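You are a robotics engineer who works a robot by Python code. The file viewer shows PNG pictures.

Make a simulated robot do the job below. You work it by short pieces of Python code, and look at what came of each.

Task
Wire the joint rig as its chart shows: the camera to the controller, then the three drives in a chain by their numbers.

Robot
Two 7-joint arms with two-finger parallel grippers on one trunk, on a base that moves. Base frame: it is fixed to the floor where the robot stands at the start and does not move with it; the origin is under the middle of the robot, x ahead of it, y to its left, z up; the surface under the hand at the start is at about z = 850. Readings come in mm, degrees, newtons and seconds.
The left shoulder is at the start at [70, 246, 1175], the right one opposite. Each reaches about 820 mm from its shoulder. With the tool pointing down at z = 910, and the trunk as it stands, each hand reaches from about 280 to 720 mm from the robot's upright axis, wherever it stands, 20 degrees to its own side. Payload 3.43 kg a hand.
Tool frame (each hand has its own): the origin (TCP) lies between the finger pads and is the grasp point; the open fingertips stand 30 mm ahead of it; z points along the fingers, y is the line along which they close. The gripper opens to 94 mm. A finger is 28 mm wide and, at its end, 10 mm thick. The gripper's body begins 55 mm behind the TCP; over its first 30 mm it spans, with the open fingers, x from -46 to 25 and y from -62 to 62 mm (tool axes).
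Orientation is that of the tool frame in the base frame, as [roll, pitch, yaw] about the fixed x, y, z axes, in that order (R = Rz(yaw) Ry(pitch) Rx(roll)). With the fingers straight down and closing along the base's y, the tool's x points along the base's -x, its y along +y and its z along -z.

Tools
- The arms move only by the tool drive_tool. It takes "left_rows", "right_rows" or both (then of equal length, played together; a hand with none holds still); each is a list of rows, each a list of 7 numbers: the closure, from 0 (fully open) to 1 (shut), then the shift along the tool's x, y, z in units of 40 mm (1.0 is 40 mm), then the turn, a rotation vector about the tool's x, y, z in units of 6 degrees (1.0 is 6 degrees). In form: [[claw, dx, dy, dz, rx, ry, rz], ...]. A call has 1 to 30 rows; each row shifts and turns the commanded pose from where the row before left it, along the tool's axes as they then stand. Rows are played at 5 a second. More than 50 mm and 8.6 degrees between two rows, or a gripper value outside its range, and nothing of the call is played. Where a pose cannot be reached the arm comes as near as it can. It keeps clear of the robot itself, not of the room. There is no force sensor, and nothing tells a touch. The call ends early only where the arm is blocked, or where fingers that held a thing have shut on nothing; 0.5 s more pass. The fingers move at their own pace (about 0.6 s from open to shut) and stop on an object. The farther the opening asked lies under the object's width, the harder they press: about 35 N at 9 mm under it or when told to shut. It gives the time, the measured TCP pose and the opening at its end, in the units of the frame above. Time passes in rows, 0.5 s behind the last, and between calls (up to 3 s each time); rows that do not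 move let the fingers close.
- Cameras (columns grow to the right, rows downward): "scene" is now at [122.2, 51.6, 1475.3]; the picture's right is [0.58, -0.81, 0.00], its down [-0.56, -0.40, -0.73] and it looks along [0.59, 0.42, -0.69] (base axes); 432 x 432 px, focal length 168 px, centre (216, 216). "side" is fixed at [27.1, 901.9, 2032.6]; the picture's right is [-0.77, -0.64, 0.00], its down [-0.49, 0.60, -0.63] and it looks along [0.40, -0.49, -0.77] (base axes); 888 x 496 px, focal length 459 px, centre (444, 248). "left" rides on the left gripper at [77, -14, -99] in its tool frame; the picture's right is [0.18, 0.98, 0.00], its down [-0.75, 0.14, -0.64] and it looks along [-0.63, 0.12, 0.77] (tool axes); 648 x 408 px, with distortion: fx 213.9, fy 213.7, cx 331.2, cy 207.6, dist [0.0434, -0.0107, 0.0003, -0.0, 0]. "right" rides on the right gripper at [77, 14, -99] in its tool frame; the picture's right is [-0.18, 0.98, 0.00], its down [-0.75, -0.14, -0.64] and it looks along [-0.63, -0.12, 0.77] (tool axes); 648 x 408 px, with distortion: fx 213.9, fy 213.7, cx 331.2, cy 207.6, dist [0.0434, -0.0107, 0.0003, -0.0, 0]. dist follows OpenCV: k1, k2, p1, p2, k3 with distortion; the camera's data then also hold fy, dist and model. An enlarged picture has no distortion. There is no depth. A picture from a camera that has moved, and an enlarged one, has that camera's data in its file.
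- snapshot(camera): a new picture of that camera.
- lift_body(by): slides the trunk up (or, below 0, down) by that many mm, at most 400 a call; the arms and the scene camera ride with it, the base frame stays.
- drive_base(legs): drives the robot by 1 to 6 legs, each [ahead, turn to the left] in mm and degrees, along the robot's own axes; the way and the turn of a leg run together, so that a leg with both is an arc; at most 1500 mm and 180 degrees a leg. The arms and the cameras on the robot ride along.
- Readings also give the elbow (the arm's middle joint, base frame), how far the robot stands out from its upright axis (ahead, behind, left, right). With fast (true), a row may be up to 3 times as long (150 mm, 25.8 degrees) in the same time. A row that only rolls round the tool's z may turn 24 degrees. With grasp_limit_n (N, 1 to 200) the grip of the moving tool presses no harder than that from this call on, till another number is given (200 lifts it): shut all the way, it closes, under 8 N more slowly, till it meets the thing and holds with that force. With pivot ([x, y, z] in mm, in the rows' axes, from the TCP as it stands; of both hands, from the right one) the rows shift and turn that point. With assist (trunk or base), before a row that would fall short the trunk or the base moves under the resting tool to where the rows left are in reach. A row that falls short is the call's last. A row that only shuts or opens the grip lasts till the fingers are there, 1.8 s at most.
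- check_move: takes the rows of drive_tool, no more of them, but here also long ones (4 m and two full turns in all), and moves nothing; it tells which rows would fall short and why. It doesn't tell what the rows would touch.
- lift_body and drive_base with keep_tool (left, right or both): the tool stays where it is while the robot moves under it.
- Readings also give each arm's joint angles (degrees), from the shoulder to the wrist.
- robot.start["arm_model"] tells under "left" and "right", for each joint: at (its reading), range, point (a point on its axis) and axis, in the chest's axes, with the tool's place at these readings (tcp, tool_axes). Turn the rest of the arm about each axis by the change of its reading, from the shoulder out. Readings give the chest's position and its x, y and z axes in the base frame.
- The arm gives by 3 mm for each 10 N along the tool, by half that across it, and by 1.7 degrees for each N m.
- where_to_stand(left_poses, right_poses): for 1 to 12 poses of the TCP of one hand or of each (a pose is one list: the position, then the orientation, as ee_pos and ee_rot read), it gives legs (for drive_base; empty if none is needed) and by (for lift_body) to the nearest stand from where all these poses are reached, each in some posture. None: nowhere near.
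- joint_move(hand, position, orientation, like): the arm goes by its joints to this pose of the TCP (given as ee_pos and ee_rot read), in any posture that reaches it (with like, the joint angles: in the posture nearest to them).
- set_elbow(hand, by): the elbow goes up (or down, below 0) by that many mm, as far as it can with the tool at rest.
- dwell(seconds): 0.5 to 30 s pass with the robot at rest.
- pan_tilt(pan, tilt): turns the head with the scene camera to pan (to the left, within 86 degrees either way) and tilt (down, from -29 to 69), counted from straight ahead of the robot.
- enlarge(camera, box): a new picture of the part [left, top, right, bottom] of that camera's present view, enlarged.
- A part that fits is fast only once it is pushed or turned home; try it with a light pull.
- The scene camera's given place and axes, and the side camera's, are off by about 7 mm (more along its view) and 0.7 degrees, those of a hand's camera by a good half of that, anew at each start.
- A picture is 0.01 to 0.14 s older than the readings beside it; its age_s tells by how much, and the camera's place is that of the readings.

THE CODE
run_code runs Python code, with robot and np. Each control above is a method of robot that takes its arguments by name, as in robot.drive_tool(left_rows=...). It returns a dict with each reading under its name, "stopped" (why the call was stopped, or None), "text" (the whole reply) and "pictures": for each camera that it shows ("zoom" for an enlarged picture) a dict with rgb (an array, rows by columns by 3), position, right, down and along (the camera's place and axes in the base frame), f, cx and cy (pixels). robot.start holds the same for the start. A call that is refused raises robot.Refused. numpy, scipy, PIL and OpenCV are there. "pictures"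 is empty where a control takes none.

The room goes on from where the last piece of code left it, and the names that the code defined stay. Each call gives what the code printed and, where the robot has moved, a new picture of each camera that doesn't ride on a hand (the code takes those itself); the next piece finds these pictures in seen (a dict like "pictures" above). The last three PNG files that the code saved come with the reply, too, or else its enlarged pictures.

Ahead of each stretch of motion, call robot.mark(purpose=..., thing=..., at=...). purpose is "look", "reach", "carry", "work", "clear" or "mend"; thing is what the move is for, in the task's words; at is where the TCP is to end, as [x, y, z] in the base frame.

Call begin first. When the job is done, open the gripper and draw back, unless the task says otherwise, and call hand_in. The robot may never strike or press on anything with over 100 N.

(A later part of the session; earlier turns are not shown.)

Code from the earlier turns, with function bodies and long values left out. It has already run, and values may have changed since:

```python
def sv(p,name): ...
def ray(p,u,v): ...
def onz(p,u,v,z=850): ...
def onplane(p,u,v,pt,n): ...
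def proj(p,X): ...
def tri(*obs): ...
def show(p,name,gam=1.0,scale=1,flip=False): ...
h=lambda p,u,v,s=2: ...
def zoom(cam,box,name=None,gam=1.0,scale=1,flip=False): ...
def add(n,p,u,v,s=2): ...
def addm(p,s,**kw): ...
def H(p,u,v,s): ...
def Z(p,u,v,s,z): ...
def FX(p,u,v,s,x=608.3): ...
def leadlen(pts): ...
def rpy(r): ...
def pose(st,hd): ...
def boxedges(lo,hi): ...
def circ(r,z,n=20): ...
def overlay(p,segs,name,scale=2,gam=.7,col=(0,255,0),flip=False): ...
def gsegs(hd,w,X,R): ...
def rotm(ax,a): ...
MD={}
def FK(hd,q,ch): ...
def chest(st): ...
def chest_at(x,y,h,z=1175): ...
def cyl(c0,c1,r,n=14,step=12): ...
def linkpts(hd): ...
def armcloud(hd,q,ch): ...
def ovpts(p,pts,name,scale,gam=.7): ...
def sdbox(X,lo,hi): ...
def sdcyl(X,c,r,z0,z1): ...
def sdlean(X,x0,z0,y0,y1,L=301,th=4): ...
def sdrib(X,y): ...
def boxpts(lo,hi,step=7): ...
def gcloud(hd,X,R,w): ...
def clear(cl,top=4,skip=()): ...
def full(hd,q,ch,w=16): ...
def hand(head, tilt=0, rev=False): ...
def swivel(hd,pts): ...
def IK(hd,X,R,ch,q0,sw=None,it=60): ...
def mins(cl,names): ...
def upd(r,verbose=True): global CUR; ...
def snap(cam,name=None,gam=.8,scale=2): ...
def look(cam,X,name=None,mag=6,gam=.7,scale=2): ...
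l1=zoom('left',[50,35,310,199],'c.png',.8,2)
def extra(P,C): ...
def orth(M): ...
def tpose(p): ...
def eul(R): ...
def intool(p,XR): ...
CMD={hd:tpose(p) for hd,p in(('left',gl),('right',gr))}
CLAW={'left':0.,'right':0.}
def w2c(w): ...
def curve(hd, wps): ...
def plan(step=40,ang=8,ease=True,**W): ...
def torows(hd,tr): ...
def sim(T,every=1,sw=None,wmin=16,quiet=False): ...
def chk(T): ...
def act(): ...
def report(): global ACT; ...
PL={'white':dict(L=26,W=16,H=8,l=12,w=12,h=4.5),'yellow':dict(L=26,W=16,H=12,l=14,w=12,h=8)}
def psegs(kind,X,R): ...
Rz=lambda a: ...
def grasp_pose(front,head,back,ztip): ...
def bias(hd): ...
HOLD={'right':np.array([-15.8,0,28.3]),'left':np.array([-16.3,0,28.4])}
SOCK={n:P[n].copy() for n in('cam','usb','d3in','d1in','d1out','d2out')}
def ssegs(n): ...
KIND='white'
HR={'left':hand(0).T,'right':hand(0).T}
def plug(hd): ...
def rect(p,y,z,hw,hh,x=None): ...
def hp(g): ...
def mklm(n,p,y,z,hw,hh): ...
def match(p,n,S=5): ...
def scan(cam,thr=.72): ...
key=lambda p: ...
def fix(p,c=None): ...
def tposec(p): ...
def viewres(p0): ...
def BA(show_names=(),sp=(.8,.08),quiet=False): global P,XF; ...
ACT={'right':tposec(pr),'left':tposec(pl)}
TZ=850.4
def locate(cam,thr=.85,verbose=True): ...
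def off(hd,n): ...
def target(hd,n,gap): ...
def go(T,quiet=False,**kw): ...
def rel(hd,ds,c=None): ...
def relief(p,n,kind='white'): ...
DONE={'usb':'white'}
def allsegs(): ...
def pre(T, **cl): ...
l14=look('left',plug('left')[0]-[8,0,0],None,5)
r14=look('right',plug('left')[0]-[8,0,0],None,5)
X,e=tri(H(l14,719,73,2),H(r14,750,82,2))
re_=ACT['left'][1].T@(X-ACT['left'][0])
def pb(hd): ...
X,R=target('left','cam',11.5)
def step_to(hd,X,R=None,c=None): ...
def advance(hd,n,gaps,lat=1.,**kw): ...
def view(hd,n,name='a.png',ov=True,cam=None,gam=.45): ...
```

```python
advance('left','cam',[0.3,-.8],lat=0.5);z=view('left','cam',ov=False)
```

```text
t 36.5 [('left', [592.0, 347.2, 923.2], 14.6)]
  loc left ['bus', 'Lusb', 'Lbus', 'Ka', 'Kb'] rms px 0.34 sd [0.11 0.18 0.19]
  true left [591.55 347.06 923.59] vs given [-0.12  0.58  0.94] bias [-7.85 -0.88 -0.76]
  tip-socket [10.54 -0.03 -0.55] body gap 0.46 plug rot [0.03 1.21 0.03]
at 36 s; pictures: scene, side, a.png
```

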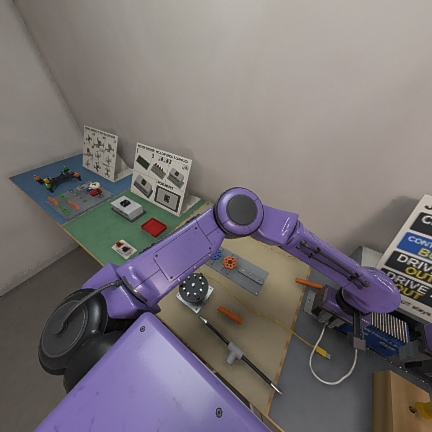

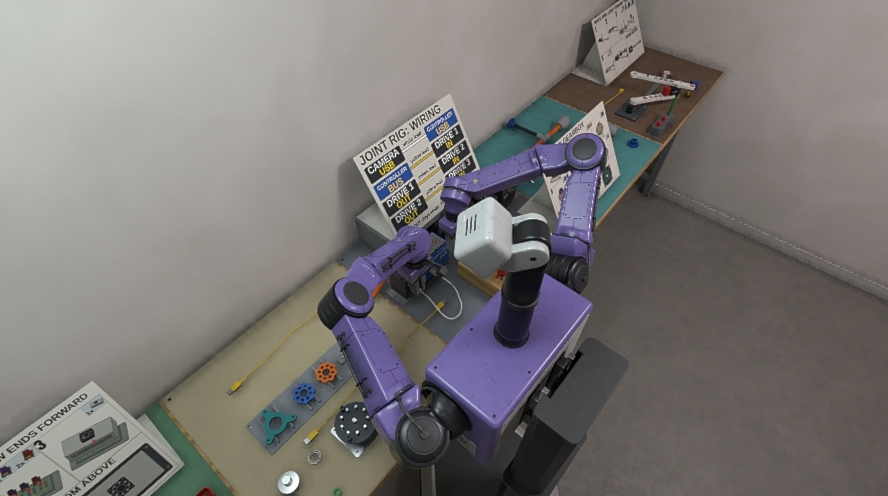

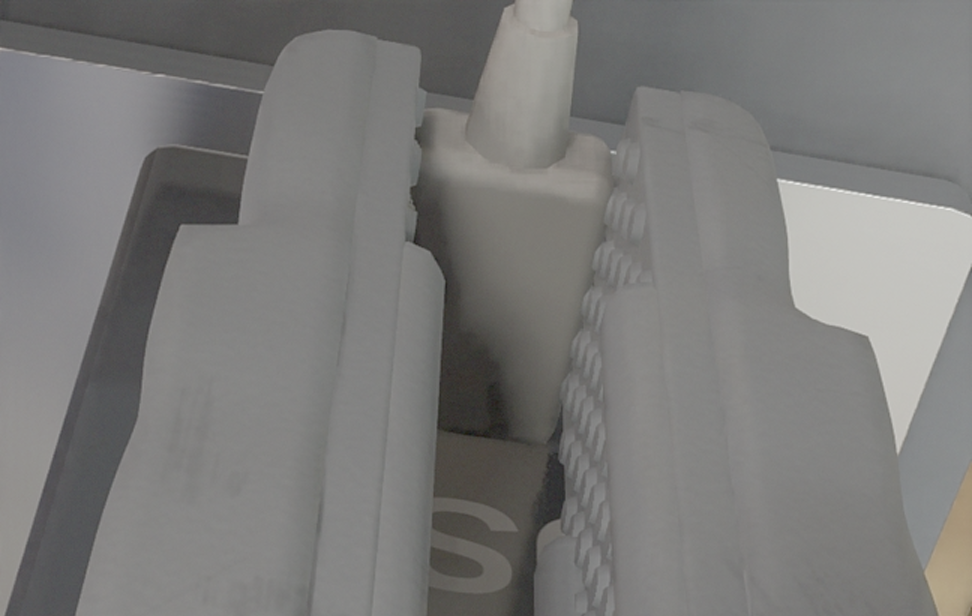

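```python
advance('left','cam',[-.9,-.9],lat=0)
r=go({'left':rel('left',[[-4,0,0],[-7,0,0],[-7,0,0]])},quiet=True);locate('left',verbose=False);off('left','cam');print(bias('left'))
r=go({'left':rel('left',[[0,0,0],[-2,0,0],[-4,0,0],[-5,0,0]])},quiet=True,grasp_limit_n=2);locate('left',verbose=False);off('left','cam');print(bias('left'))
DONE['cam']='white';hl=HOLD.pop('left')
z=view('left','cam')
```

```text
t 36.9 [('left', [592.0, 347.2, 923.2], 14.6)]
  loc left ['bus', 'Lusb', 'Lbus', 'Ka', 'Kb'] rms px 0.32 sd [0.11 0.16 0.19]
  true left [591.64 347.05 923.61] vs given [-0.08  0.63  1.  ] bias [-9.13 -0.9  -0.73]
  tip-socket [10.59 -0.05 -0.56] body gap 0.41 plug rot [0.04 1.27 0.03]
t 37.7 [('left', [591.7, 347.3, 923.0], 14.6)]
  tip-socket [10.72 -0.04 -0.53] body gap 0.28 plug rot [-0.13  0.66 -0.08]
[-2.31 -0.76 -0.99]
t 38.7 [('left', [591.3, 347.4, 923.5], 15.9)]
  tip-socket [10.7   0.07  0.56] body gap 0.30 plug rot [-0.19 -0.34 -0.02]
[ 2.17 -0.64 -0.38]
at 39 s; pictures: scene, side, a.png
```

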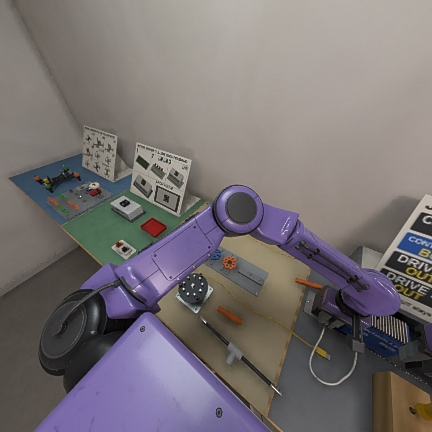

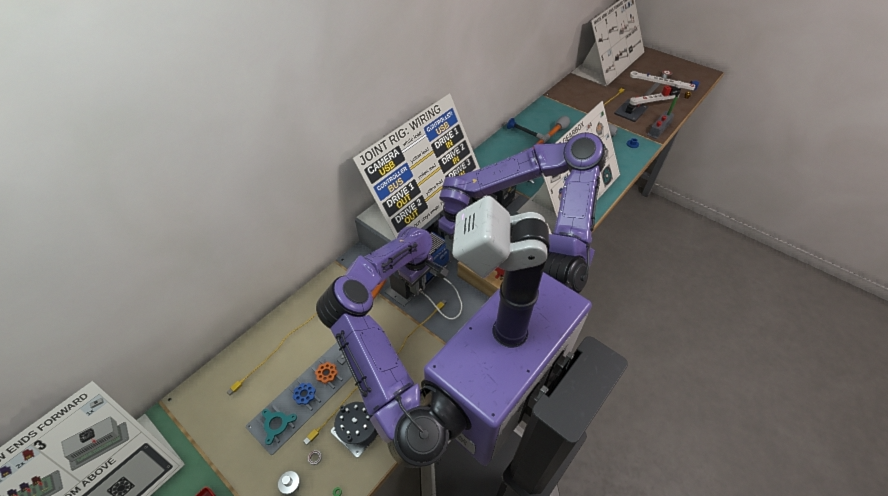

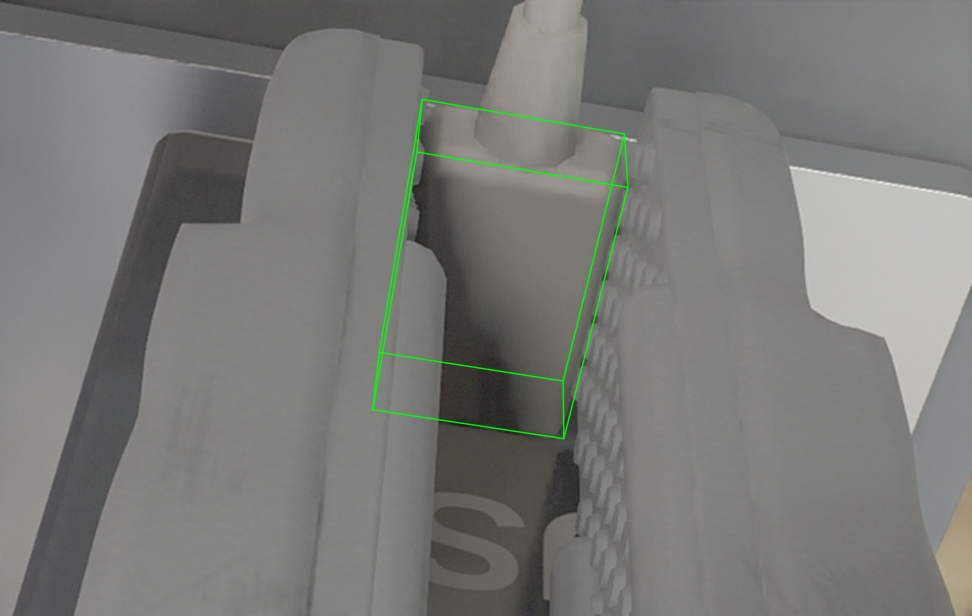

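```python
c=np.array([Z(l1,u,v,2,TZ+11.3) for u,v in[(906,210),(911,266),(994,279),(994,223)]]);print(c,c[2:].mean(0))
def rebase():
    for hd in MD: CMD[hd]=(ACT[hd][0].copy(),CMD[hd][1])
c0=CMD['left'][0]
T=plan(step=42,left=[(c0+[-8,0,45],None,None),([555,520,1020],hand(-35),None),([518,818,975],hand(90,0,True),w2c(30))],
  right=[(None,None,None),([560,260,1030],hand(-25),None),([518,455,990],hand(-90,7),None)])
T=pre(T,left=w2c(30))
T['left']=rel('left',[[-1.5,0,0],[-3,0,0]])+[(c0+[-3,0,0],CMD['left'][1],w2c(30))]+T['left'][1:];T['right']=rel('right',[[0,0,0]]*2)+T['right']
T['left'].insert(2,T['left'][2]);T['right'].insert(2,T['right'][2])
sim(T,2);chk(T)
```

```text
[[509.98 812.6  861.7 ]
 [525.25 812.37 861.7 ]
 [524.74 837.39 861.7 ]
 [509.14 838.4  861.7 ]] [516.94 837.89 861.7 ]
 0 | l [587 348 924] e0 j7 100 sw 52 [(5.2, 'fing', 'camera'), (17.5, 'body', 'camera')] | r [ 571  194 1005] e0 j7 -159 sw 57 [(32.0, 'fing', 'ctrl'), (33.1, 'body', 'ysd')] | arms 63
 2 | l [586 348 924] e0 j7 100 sw 52 [(6.7, 'fing', 'camera'), (18.6, 'body', 'camera')] | r [ 571  194 1005] e0 j7 -159 sw 57 [(32.0, 'fing', 'ctrl'), (33.1, 'body', 'ysd')] | arms 63
 4 | l [586 348 949] e0 j7 101 sw 52 [(6.8, 'fing', 'camera'), (23.9, 'fing', 'ctrl')] | r [ 571  194 1005] e0 j7 -159 sw 57 [(32.0, 'fing', 'ctrl'), (33.1, 'body', 'ysd')] | arms 58
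 6 | l [571 400 998] e0 j7 93 sw 54 [(31.4, 'fing', 'camera'), (84.3, 'fing', 'ctrl')] | r [ 568  212 1016] e0 j7 -150 sw 56 [(33.1, 'body', 'ysd'), (37.4, 'fing', 'ysd')] | arms 89
 8 | l [ 561  477 1017] e0 j7 79 sw 59 [(91.3, 'fing', 'camera'), (136.7, 'fing', 'table')] | r [ 563  242 1028] e0 j7 -134 sw 54 [(45.7, 'body', 'ysd'), (48.0, 'fing', 'ysd')] | arms 128
10 | l [ 550  557 1019] e0 j7 63 sw 66 [(138.9, 'fing', 'table'), (153.2, 'fing', 'wheel')] | r [ 556  279 1029] e0 j7 -114 sw 52 [(51.8, 'fing', 'ctrl'), (60.4, 'fing', 'camera')] | arms 155
12 | l [ 540  633 1012] e0 j7 45 sw 73 [(95.1, 'fing', 'wheel'), (131.6, 'fing', 'table')] | r [ 547  325 1022] e0 j7 -89 sw 48 [(53.2, 'fing', 'camera'), (65.0, 'fing', 'ctrl')] | arms 164
14 | l [ 532  703 1001] e0 j7 25 sw 81 [(48.3, 'fing', 'wheel'), (120.6, 'fing', 'table')] | r [ 536  373 1011] e0 j7 -65 sw 43 [(52.6, 'fing', 'camera'), (91.8, 'fing', 'ctrl')] | arms 171
16 | l [524 770 987] e0 j7 4 sw 88 [(32.3, 'fing', 'wheel'), (106.7, 'fing', 'table')] | r [526 420 999] e0 j7 -43 sw 40 [(65.1, 'fing', 'camera'), (116.2, 'body', 'camera')] | arms 187
18 | l [518 818 975] e0 j7 -13 sw 92 [(34.9, 'fing', 'wheel'), (95.0, 'fing', 'table')] | r [518 455 990] e0 j7 -30 sw 38 [(87.9, 'fing', 'camera'), (108.5, 'fing', 'table')] | arms 200
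every row is in reach
at 39 s; pictures: scene, side
```

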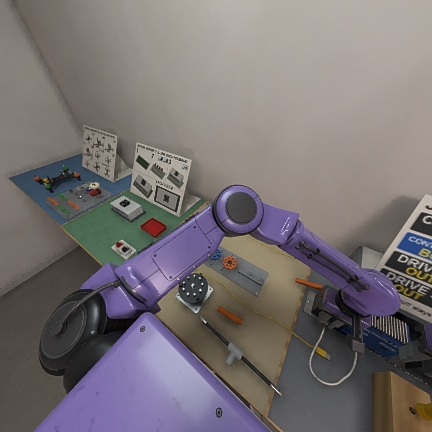

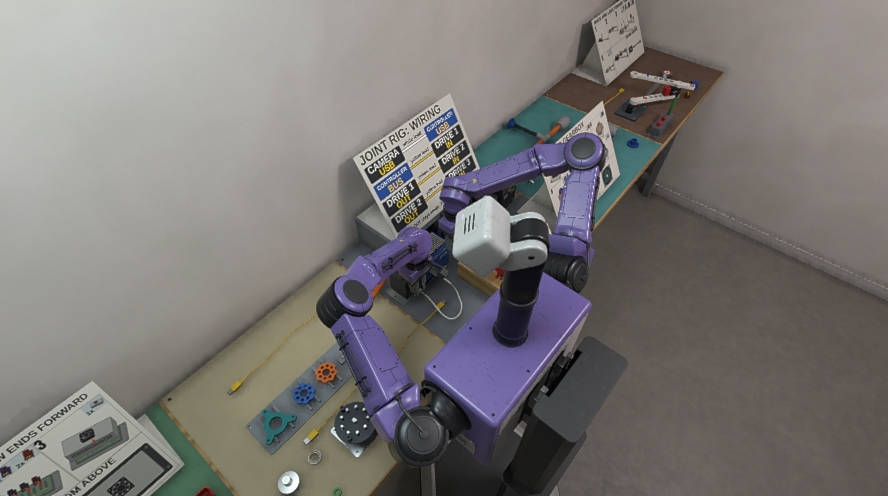

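```python
robot.mark(purpose='work',thing='white lead, camera USB',at=list(map(float,c0+[-3,0,0])))
r=go({'left':T['left'][:4]},quiet=True);locate('left',verbose=False);print(ACT['left'][0]);z=view('left','cam')
robot.mark(purpose='reach',thing='yellow lead',at=[518,818,975])
r=go({hd:t[4:] for hd,t in T.items()},grasp_limit_n=200)
l15=look('left',[517,828,860],'b.png',4)
b=snap('right','c.png')
```

```text
t 39.7 [('left', [585.8, 346.6, 925.1], 30.3)]
[584.93 347.93 924.56]
stopped: None t 43.4 base [161.4, 484.8, -1.4] chest [159.9, 482.3, 1174.7]
  left [517.6, 816.9, 977.1] [-179.8, 0.0, 89.8] w 30.3 q [119.2, 95.3, 59.8, 134.8, -56.3, -111.1, -12.6] sw 92
  right [517.7, 456.4, 989.0] [179.9, 6.9, 90.1] w 30.0 q [136.5, 6.7, 52.9, 116.2, 109.0, 67.8, -29.9] sw 37
  act left [518.69 818.54 976.68] err [0.69 0.54 1.68] rot err [-0.1   0.21  0.05] [(35.1, 'fing', 'wheel'), (95.9, 'fing', 'table')]
  act right [516.4  456.54 990.15] err [-1.6   1.54  0.15] rot err [ 0.05 -0.11  0.02] [(89.6, 'fing', 'camera'), (106.7, 'fing', 'table')]
at 43 s; pictures: scene, side, a.png, b.png, c.png
```

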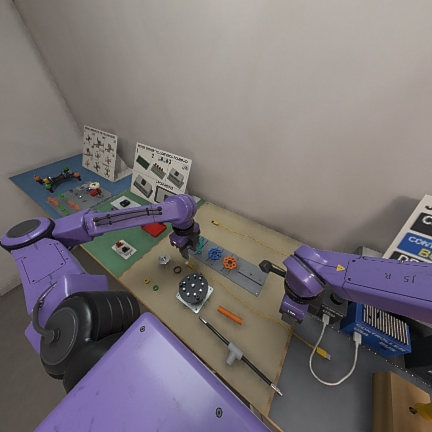

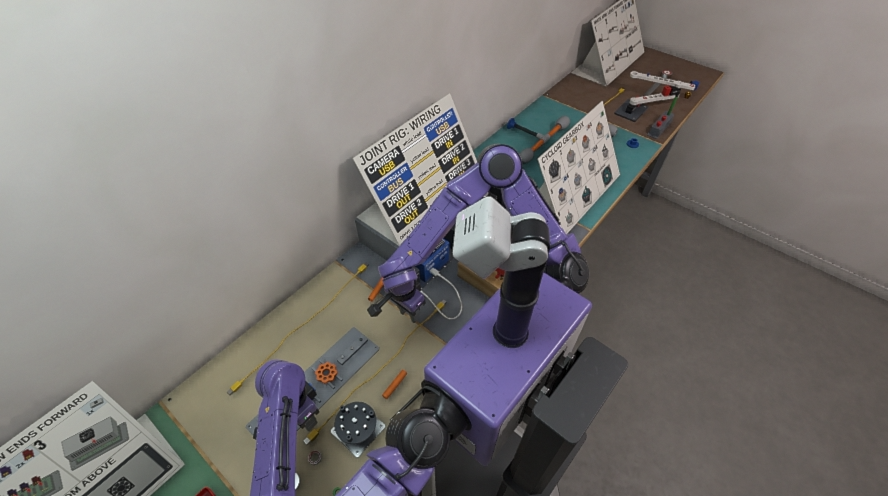

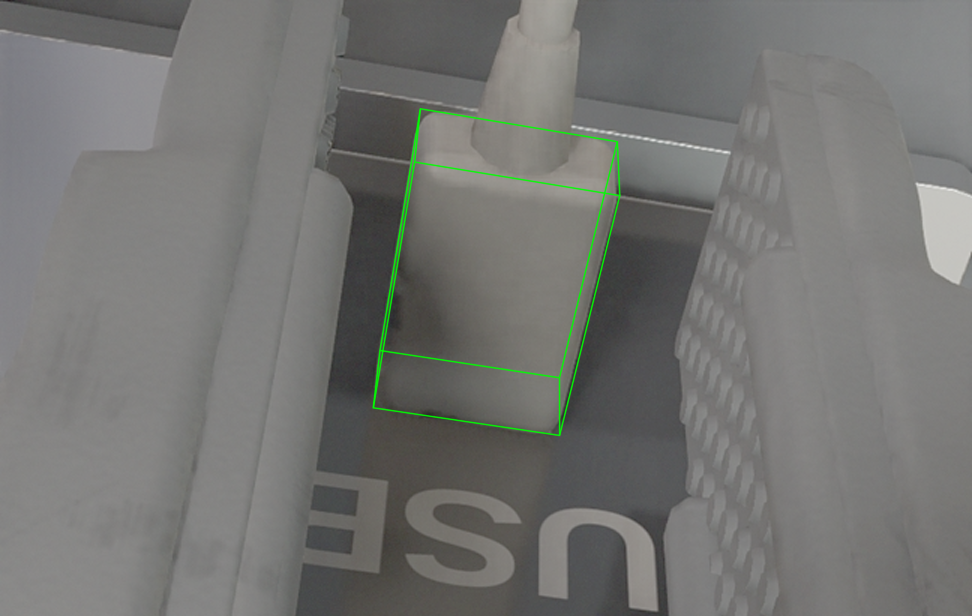

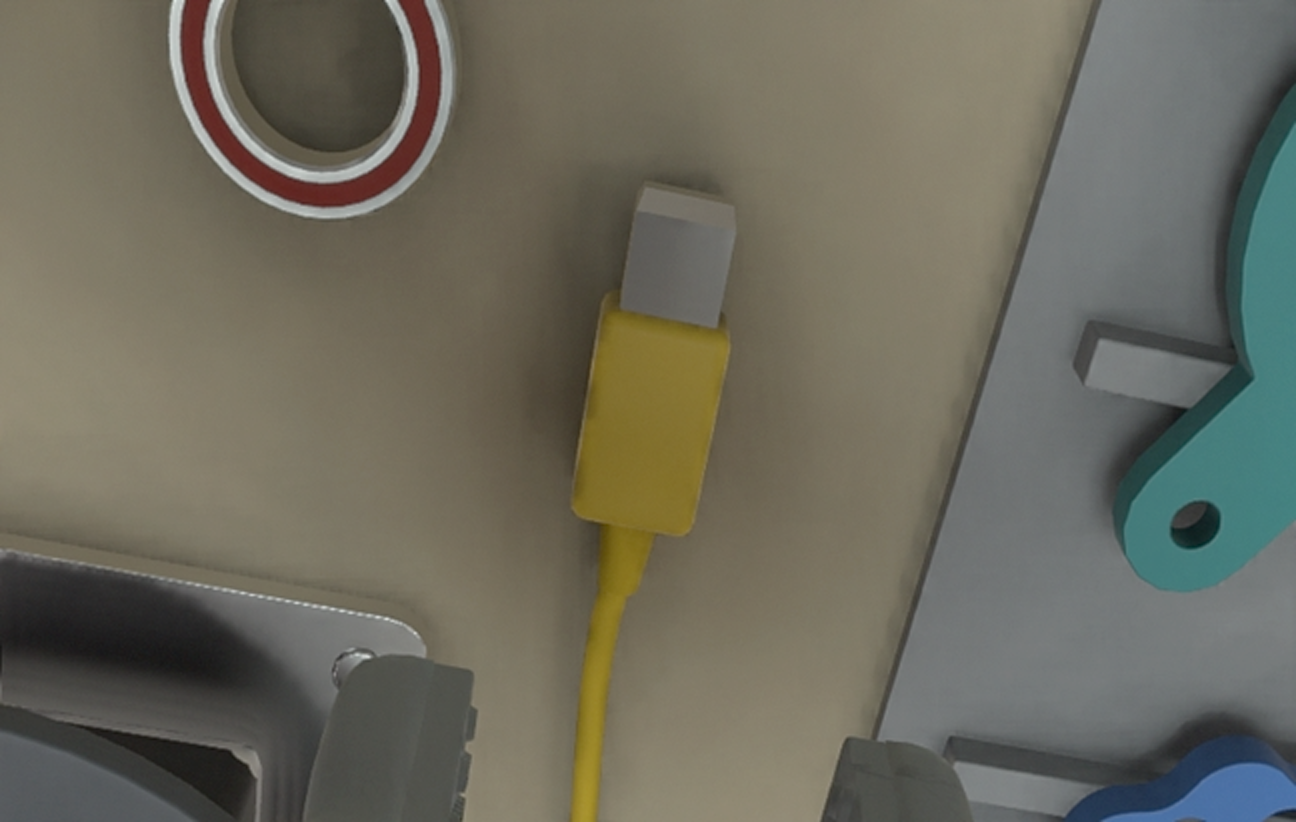

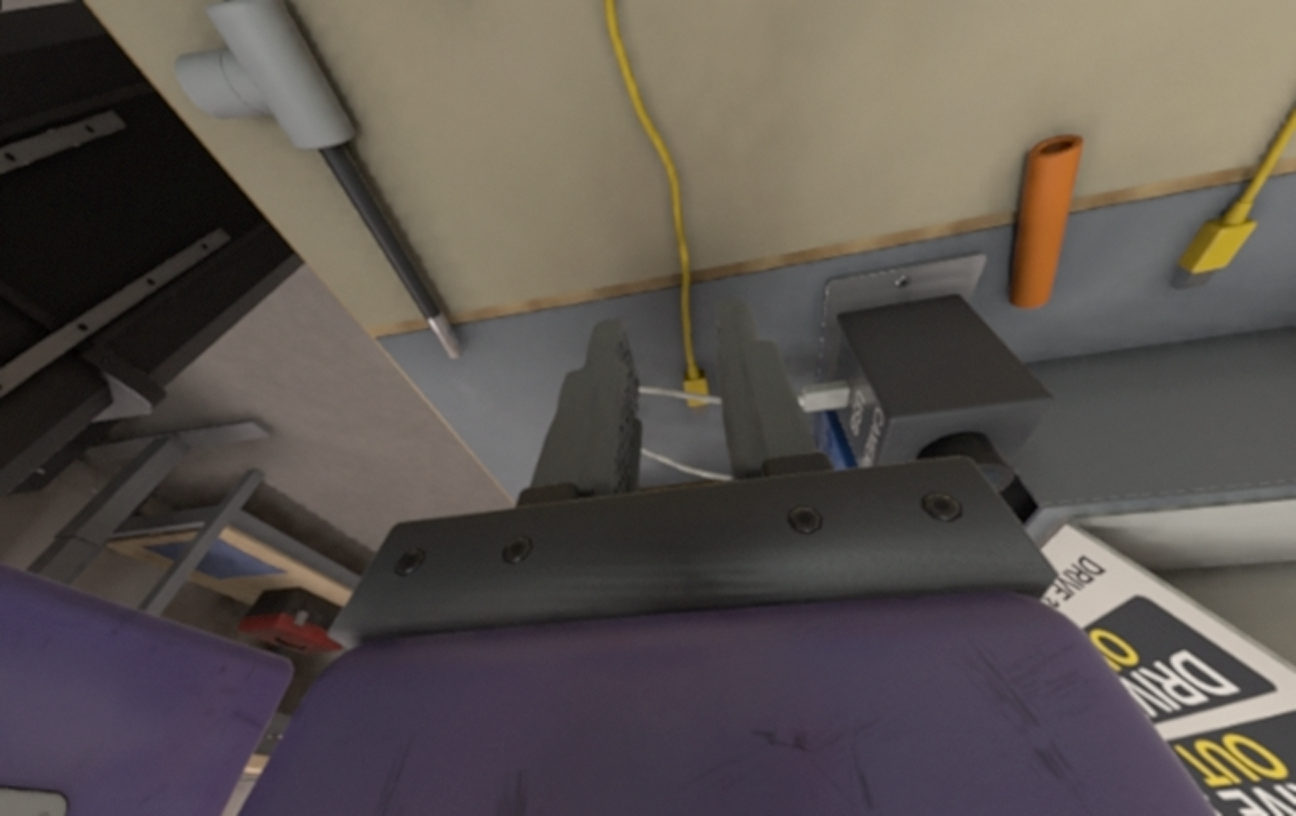

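```python
m=np.array([Z(l15,u,v,2,TZ+10) for u,v in[(620,308),(718,327),(736,231),(636,211)]]);print(m,Z(l15,643,186,2,TZ+8),Z(l15,735,205,2,TZ+8))
b=np.array([Z(l15,u,v,2,TZ+11.3) for u,v in[(570,515),(691,537),(730,345),(602,320)]]);print(b)
d=m[2:].mean(0)-b[:2].mean(0);hdg=np.degrees(np.arctan2(d[1],d[0]));F=m[:2].mean(0);print(F,hdg)
def grasp(F,head,tilt,rev,back,ztip):
    R=hand(head,tilt,rev);A=np.array([F[0],F[1],TZ+6])-Rz(head)[:,0]*back
    tip=A+R[:,2]*(6-ztip)/-R[2,2];X=tip-R[:,2]*30.5
    return X,R,R.T@(np.array([F[0],F[1],TZ+6])-X)
GL,RL,hL=grasp(F,hdg,0,True,17,2);print(GL,hL)
KIND='yellow';PL['yellow'].update(L=25,l=13.5)
T=plan(step=30,left=[(GL+[0,0,40],RL,None),(GL+[0,0,1],None,None)]);sim(T,2)
robot.mark(purpose='reach',thing='yellow lead',at=list(map(float,GL)))
r=go(T);print(ACT['left'][0]-GL,np.array(r['left_ee_pos'])-GL)
l16=look('left',[517,830,860],None,6);overlay(l16,psegs('yellow',np.array([F[0],F[1],TZ+6]),Rz(hdg)),'a.png',gam=.6)
```

```text
[[512.   838.64 860.4 ]
 [523.94 838.74 860.4 ]
 [523.77 849.51 860.4 ]
 [511.98 849.41 860.4 ]] [512.35 851.7  858.4 ] [523.22 851.75 858.4 ]
[[510.03 813.12 861.7 ]
 [525.82 813.21 861.7 ]
 [525.68 837.36 861.7 ]
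 [510.09 837.27 861.7 ]]
[517.97 838.69 860.4 ] 90.0756241144399
[517.99 821.69 882.9 ] [17.   0.  26.5]
 0 | l [518 819 962] e0 j7 -14 sw 91 [(30.3, 'fing', 'wheel'), (81.5, 'fing', 'table')] | arms 200
 2 | l [518 822 917] e0 j7 -19 sw 88 [(28.7, 'fing', 'wheel'), (36.6, 'fing', 'table')] | arms 206
 4 | l [518 822 884] e0 j7 -21 sw 85 [(3.9, 'fing', 'table'), (17.3, 'body', 'wheel')] | arms 200
stopped: None t 44.9 base [161.4, 484.8, -1.4] chest [159.7, 482.8, 1174.7]
  left [518.5, 821.7, 884.0] [-179.8, 0.1, 89.9] w 30.3 q [111.9, 92.0, 48.5, 131.0, -76.7, -90.7, -21.0] sw 85
  right [517.4, 456.9, 989.1] [179.9, 6.9, 90.2] w 30.0 q [136.5, 6.8, 53.0, 116.3, 108.9, 67.8, -29.9] sw 37
  act left [518.39 821.74 884.01] err [0.4  0.05 0.11] rot err [0.01 0.31 0.02] [(2.4, 'fing', 'table'), (16.1, 'body', 'wheel')]
  act right [516.2  457.06 990.3 ] err [-1.8   2.06  0.3 ] rot err [ 0.08 -0.15  0.11] [(90.5, 'fing', 'camera'), (107.2, 'fing', 'table')]
[0.4  0.05 1.11] [0.51 0.01 1.1 ]
at 45 s; pictures: scene, side, a.png
```

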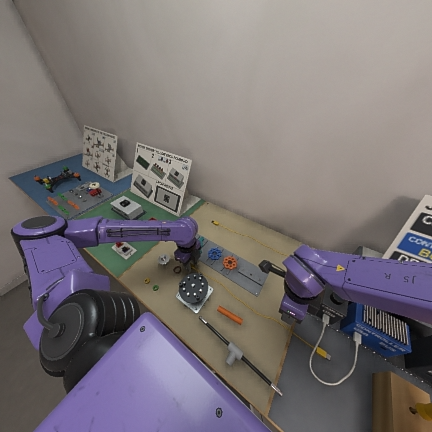

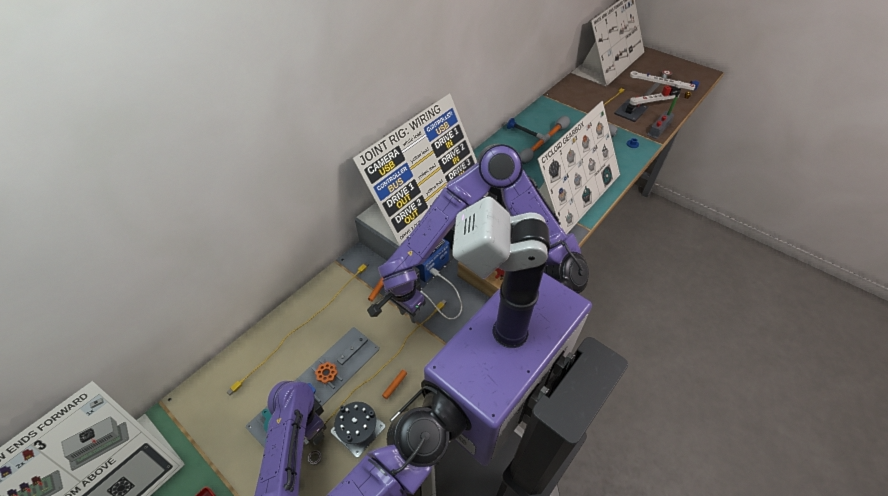

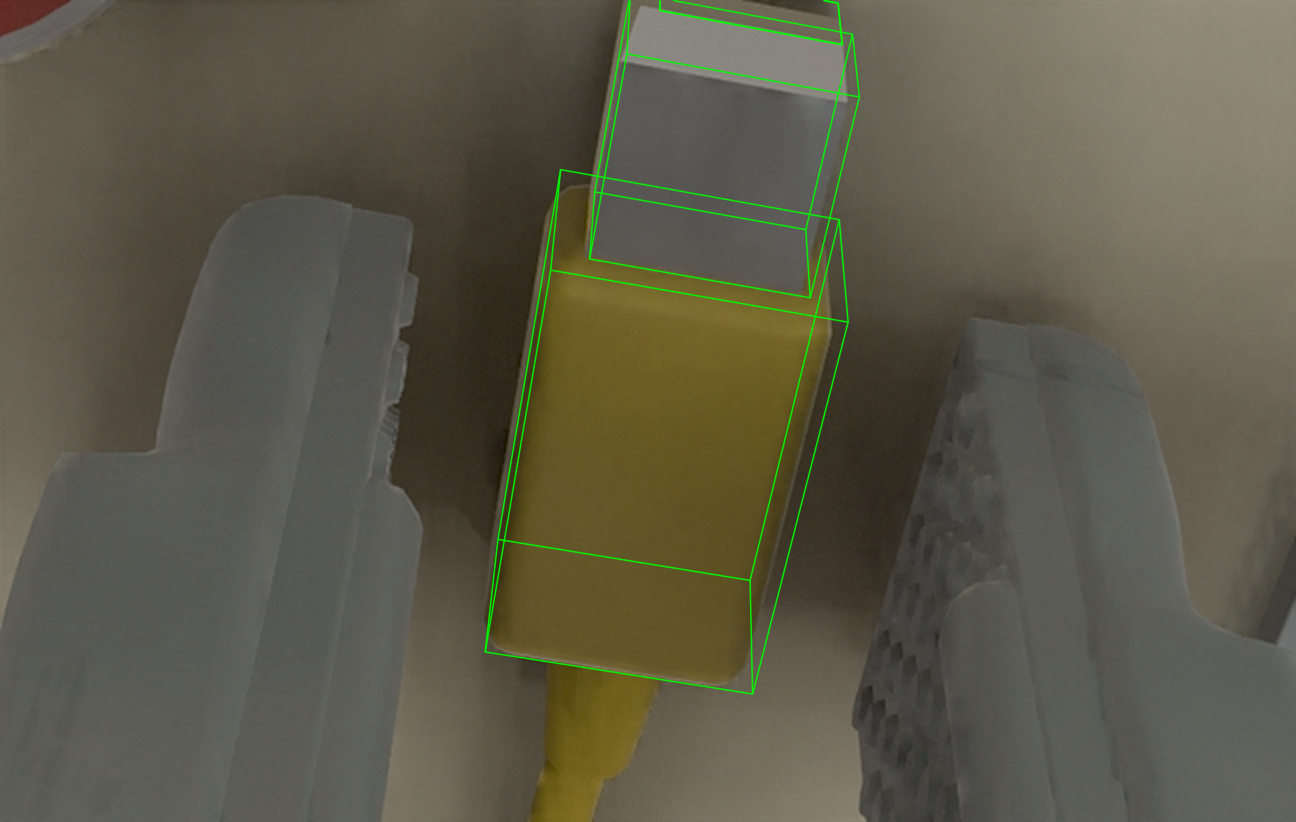

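```python
r=go({'left':[step_to('left',GL-[.3,0,0]),step_to('left',GL-[.3,0,0],c=1.)]},quiet=True)
XL=(ACT['left'][0]+np.array(r['left_ee_pos']))/2
HOLD={'left':ACT['left'][1].T@(np.array([F[0],F[1],TZ+6])-XL)*[1,0,1]};HR['left']=hand(0,0,True).T;print(HOLD)
l17=look('left',[517,836,860],None,6);overlay(l17,allsegs(),'a.png',gam=.6)
assert 13<r['left_gripper_width']<17
robot.mark(purpose='carry',thing='yellow lead',at=[522,945,940])
r=go(plan(step=25,left=[([519,835,910],None,None),([522,945,940],None,None)]))
r17=look('right',[519,450,860],'b.png',3)
```

```text
t 45.5 [('left', [516.8, 820.8, 883.0], 14.7)]
{'left': array([17.85,  0.  , 26.3 ])}
stopped: None t 47.5 base [161.4, 484.8, -1.4] chest [159.8, 482.1, 1174.7]
  left [523.5, 943.9, 941.9] [-179.8, 0.1, 89.9] w 14.7 q [117.4, 107.3, 59.4, 120.6, -63.2, -110.2, -37.8] sw 96
  right [517.6, 456.3, 989.0] [179.9, 6.9, 90.2] w 30.0 q [136.5, 6.8, 53.0, 116.2, 108.9, 67.8, -29.9] sw 37
  act left [522.22 944.39 940.49] err [ 0.22 -0.61  0.49] rot err [ 0.05  0.17 -0.07] [(60.7, 'fing', 'table'), (141.4, 'body', 'wheel')]
  act right [516.29 456.52 990.15] err [-1.71  1.52  0.15] rot err [ 0.12 -0.14  0.12] [(89.8, 'fing', 'camera'), (107.4, 'fing', 'table')]
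at 48 s; pictures: scene, side, a.png, b.png
```

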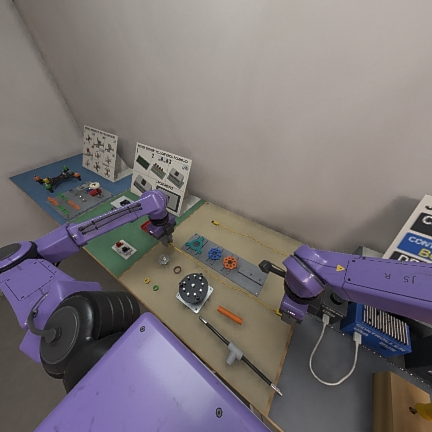

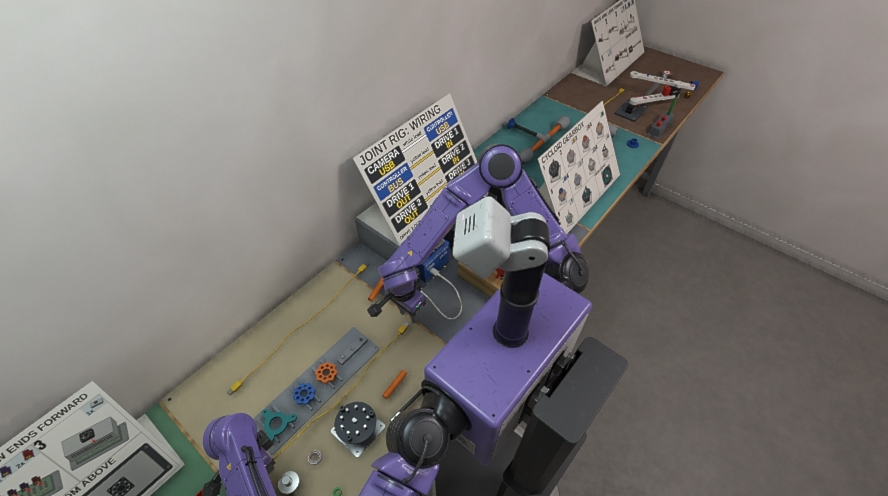

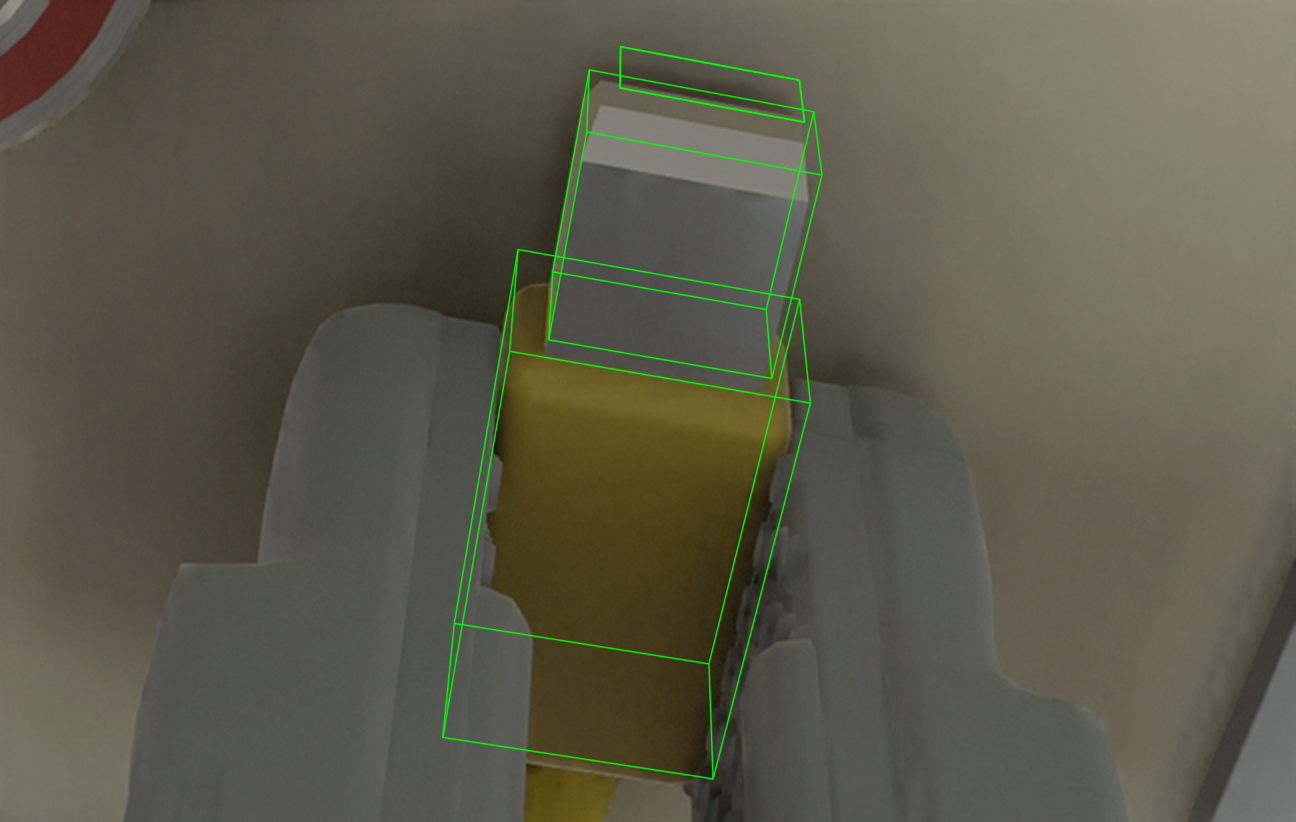

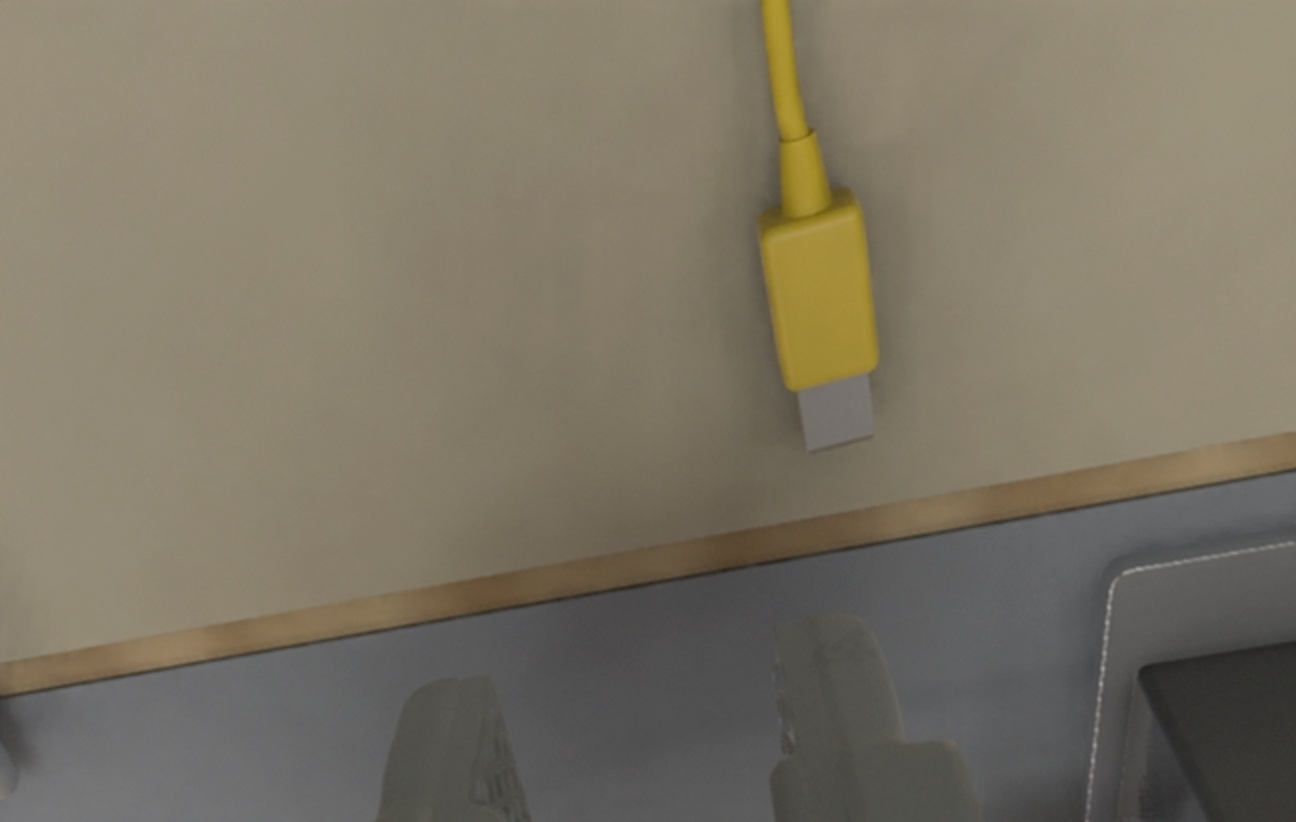

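```python
HOLD['left']=np.array([17.0,-.2,26.3]);PL['yellow']['l']=13
def yplug(p,rear,front,metal,s=2):
    a=np.array([Z(p,u,v,s,TZ+11.3) for u,v in rear]);b=np.array([Z(p,u,v,s,TZ+11.6) for u,v in front]);m=np.array([Z(p,u,v,s,TZ+10) for u,v in metal])
    d=m.mean(0)-a.mean(0);hd_=np.degrees(np.arctan2(d[1],d[0]));F=(b.mean(0)+m.mean(0)-Rz(hd_)[:,0]*10.8)/2
    print('front',b.mean(0),m.mean(0)-Rz(hd_)[:,0]*10.8,'head',hd_,'widths',np.linalg.norm(a[0]-a[1]),np.linalg.norm(m[0]-m[1]));return F,hd_
F,hdg=yplug(r17,[(761,238),(864,215)],[(787,393),(879,370)],[(807,449),(874,433)])
GR,RR,hR=grasp(F,hdg,7,False,16.5,3.2);print(GR,hR)
T=plan(step=30,right=[(GR+[0,0,35],RR,None),(GR+[0,0,1],None,None)]);sim(T,2)
robot.mark(purpose='reach',thing='yellow lead',at=list(map(float,GR)))
r=go(T);print(ACT['right'][0]-GR,np.array(r['right_ee_pos'])-GR)
r18=look('right',F+[0,8,0],None,6);overlay(r18,psegs('yellow',np.array([F[0],F[1],TZ+6]),Rz(hdg)),'a.png',gam=.6)
```

```text
front [550.03 448.78 862.  ] [550.13 448.26 860.4 ] head -86.06665429968427 widths 15.88954738294969 11.69820195882345
[548.72 468.35 883.87] [-16.38  -0.    29.69]
 0 | r [526 458 975] e0 j7 -31 sw 37 [(84.2, 'fing', 'camera'), (93.9, 'fing', 'table')] | arms 303
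 2 | r [548 468 925] e0 j7 -31 sw 37 [(43.8, 'fing', 'table'), (79.5, 'body', 'camera')] | arms 312
 4 | r [549 468 885] e0 j7 -28 sw 37 [(3.4, 'fing', 'table'), (64.1, 'body', 'camera')] | arms 313
stopped: None t 49.1 base [161.4, 484.8, -1.4] chest [159.7, 482.8, 1174.3]
  left [523.4, 944.3, 941.5] [-179.8, 0.1, 89.9] w 14.7 q [117.4, 107.3, 59.4, 120.6, -63.2, -110.3, -37.8] sw 96
  right [549.3, 469.8, 883.8] [-180.0, 6.9, 94.1] w 30.0 q [121.9, -2.7, 45.2, 105.7, 102.7, 57.7, -27.9] sw 37
  act left [522.13 944.81 940.15] err [ 0.13 -0.19  0.15] rot err [ 0.    0.18 -0.05] [(60.1, 'fing', 'table'), (141.5, 'body', 'wheel')]
  act right [548.65 469.97 884.58] err [-0.07  1.63 -0.29] rot err [0.05 0.03 0.04] [(2.9, 'fing', 'table'), (66.2, 'body', 'camera')]
[-0.07  1.63  0.71] [ 0.58  1.45 -0.07]
at 49 s; pictures: scene, side, a.png
```

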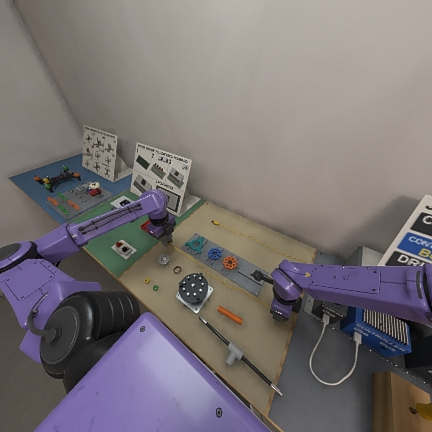

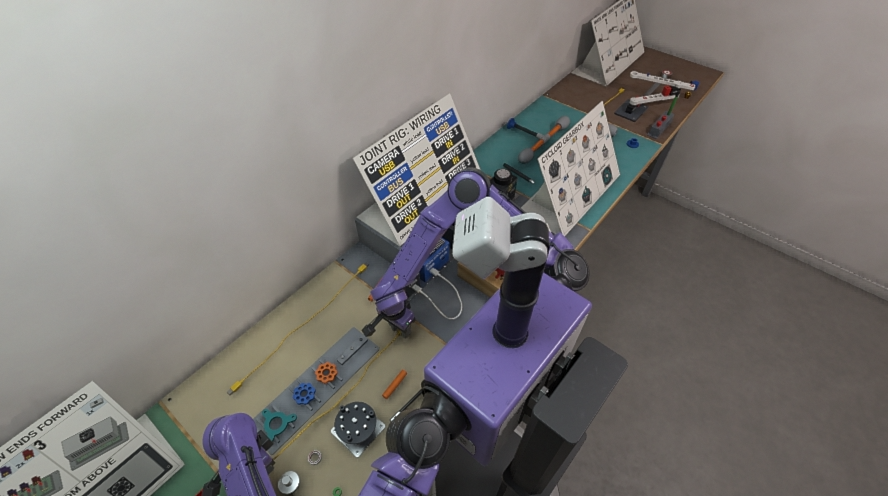

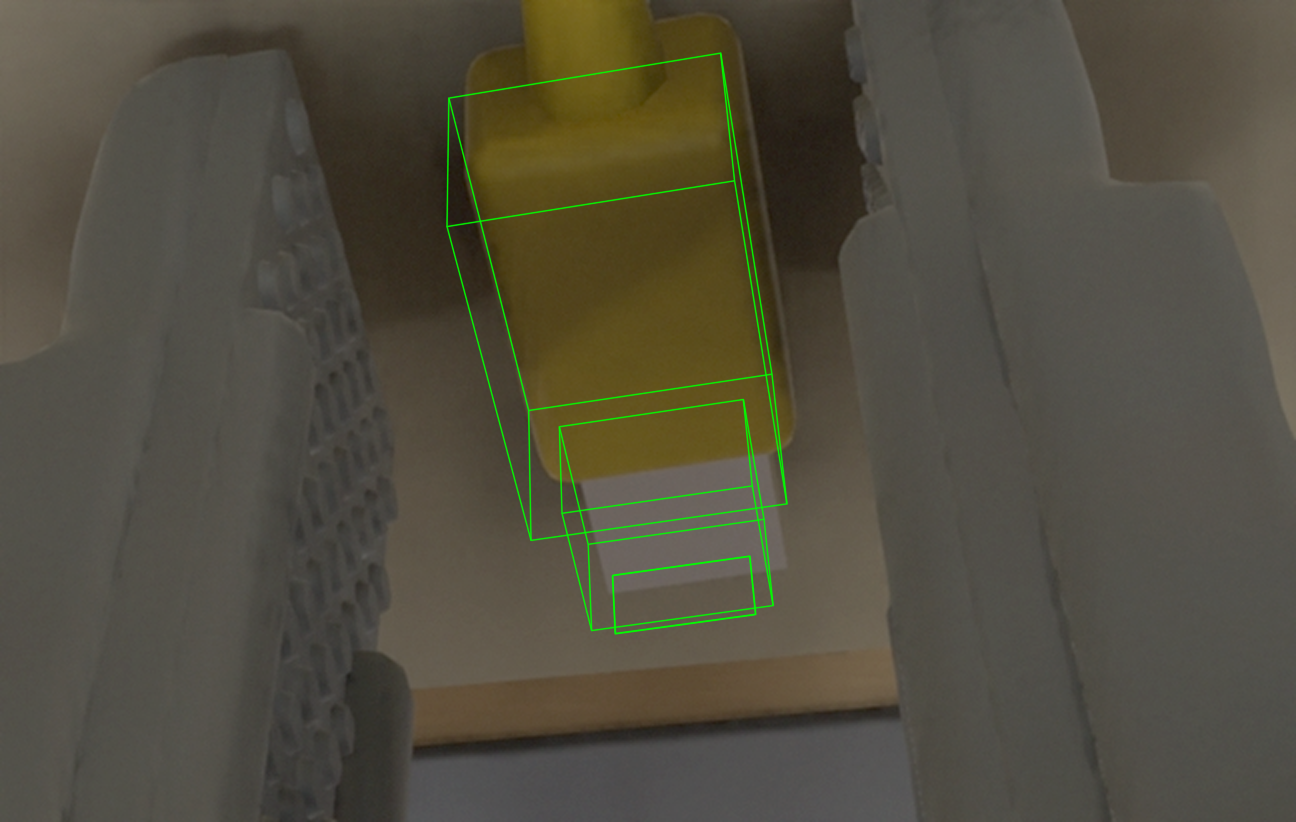

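```python
F,hdg=yplug(r18,[(468,172),(750,128)],[(548,484),(796,447)],[(610,593),(787,567)])
GR,RR,hR=grasp(F,hdg,7,False,16.5,3.2);print(GR,hR,ACT['right'][0])
r=go({'right':[step_to('right',GR,RR),step_to('right',GR,RR,c=1.)]},quiet=True)
XR=(ACT['right'][0]+np.array(r['right_ee_pos']))/2
HOLD['right']=ACT['right'][1].T@(np.array([F[0],F[1],TZ+6])-XR)*[1,0,1];HR['right']=hand(0,7).T;print(HOLD)
r18=look('right',F+[0,8,0],None,6);overlay(r18,allsegs(),'a.png',gam=.6)
s4=look('scene',F,'b.png',6,.6)
```

```text
front [551.3  452.81 862.  ] [551.44 451.73 860.4 ] head -86.01832982360807 widths 15.459667953406907 11.527156403935718
[549.99 472.09 883.87] [-16.38  -0.    29.69] [548.65 469.97 884.58]
t 49.7 [('right', [549.3, 470.7, 884.5], 14.9)]
{'left': array([17. , -0.2, 26.3]), 'right': array([-14.7 ,   0.  ,  30.37])}
at 50 s; pictures: scene, side, a.png, b.png
```

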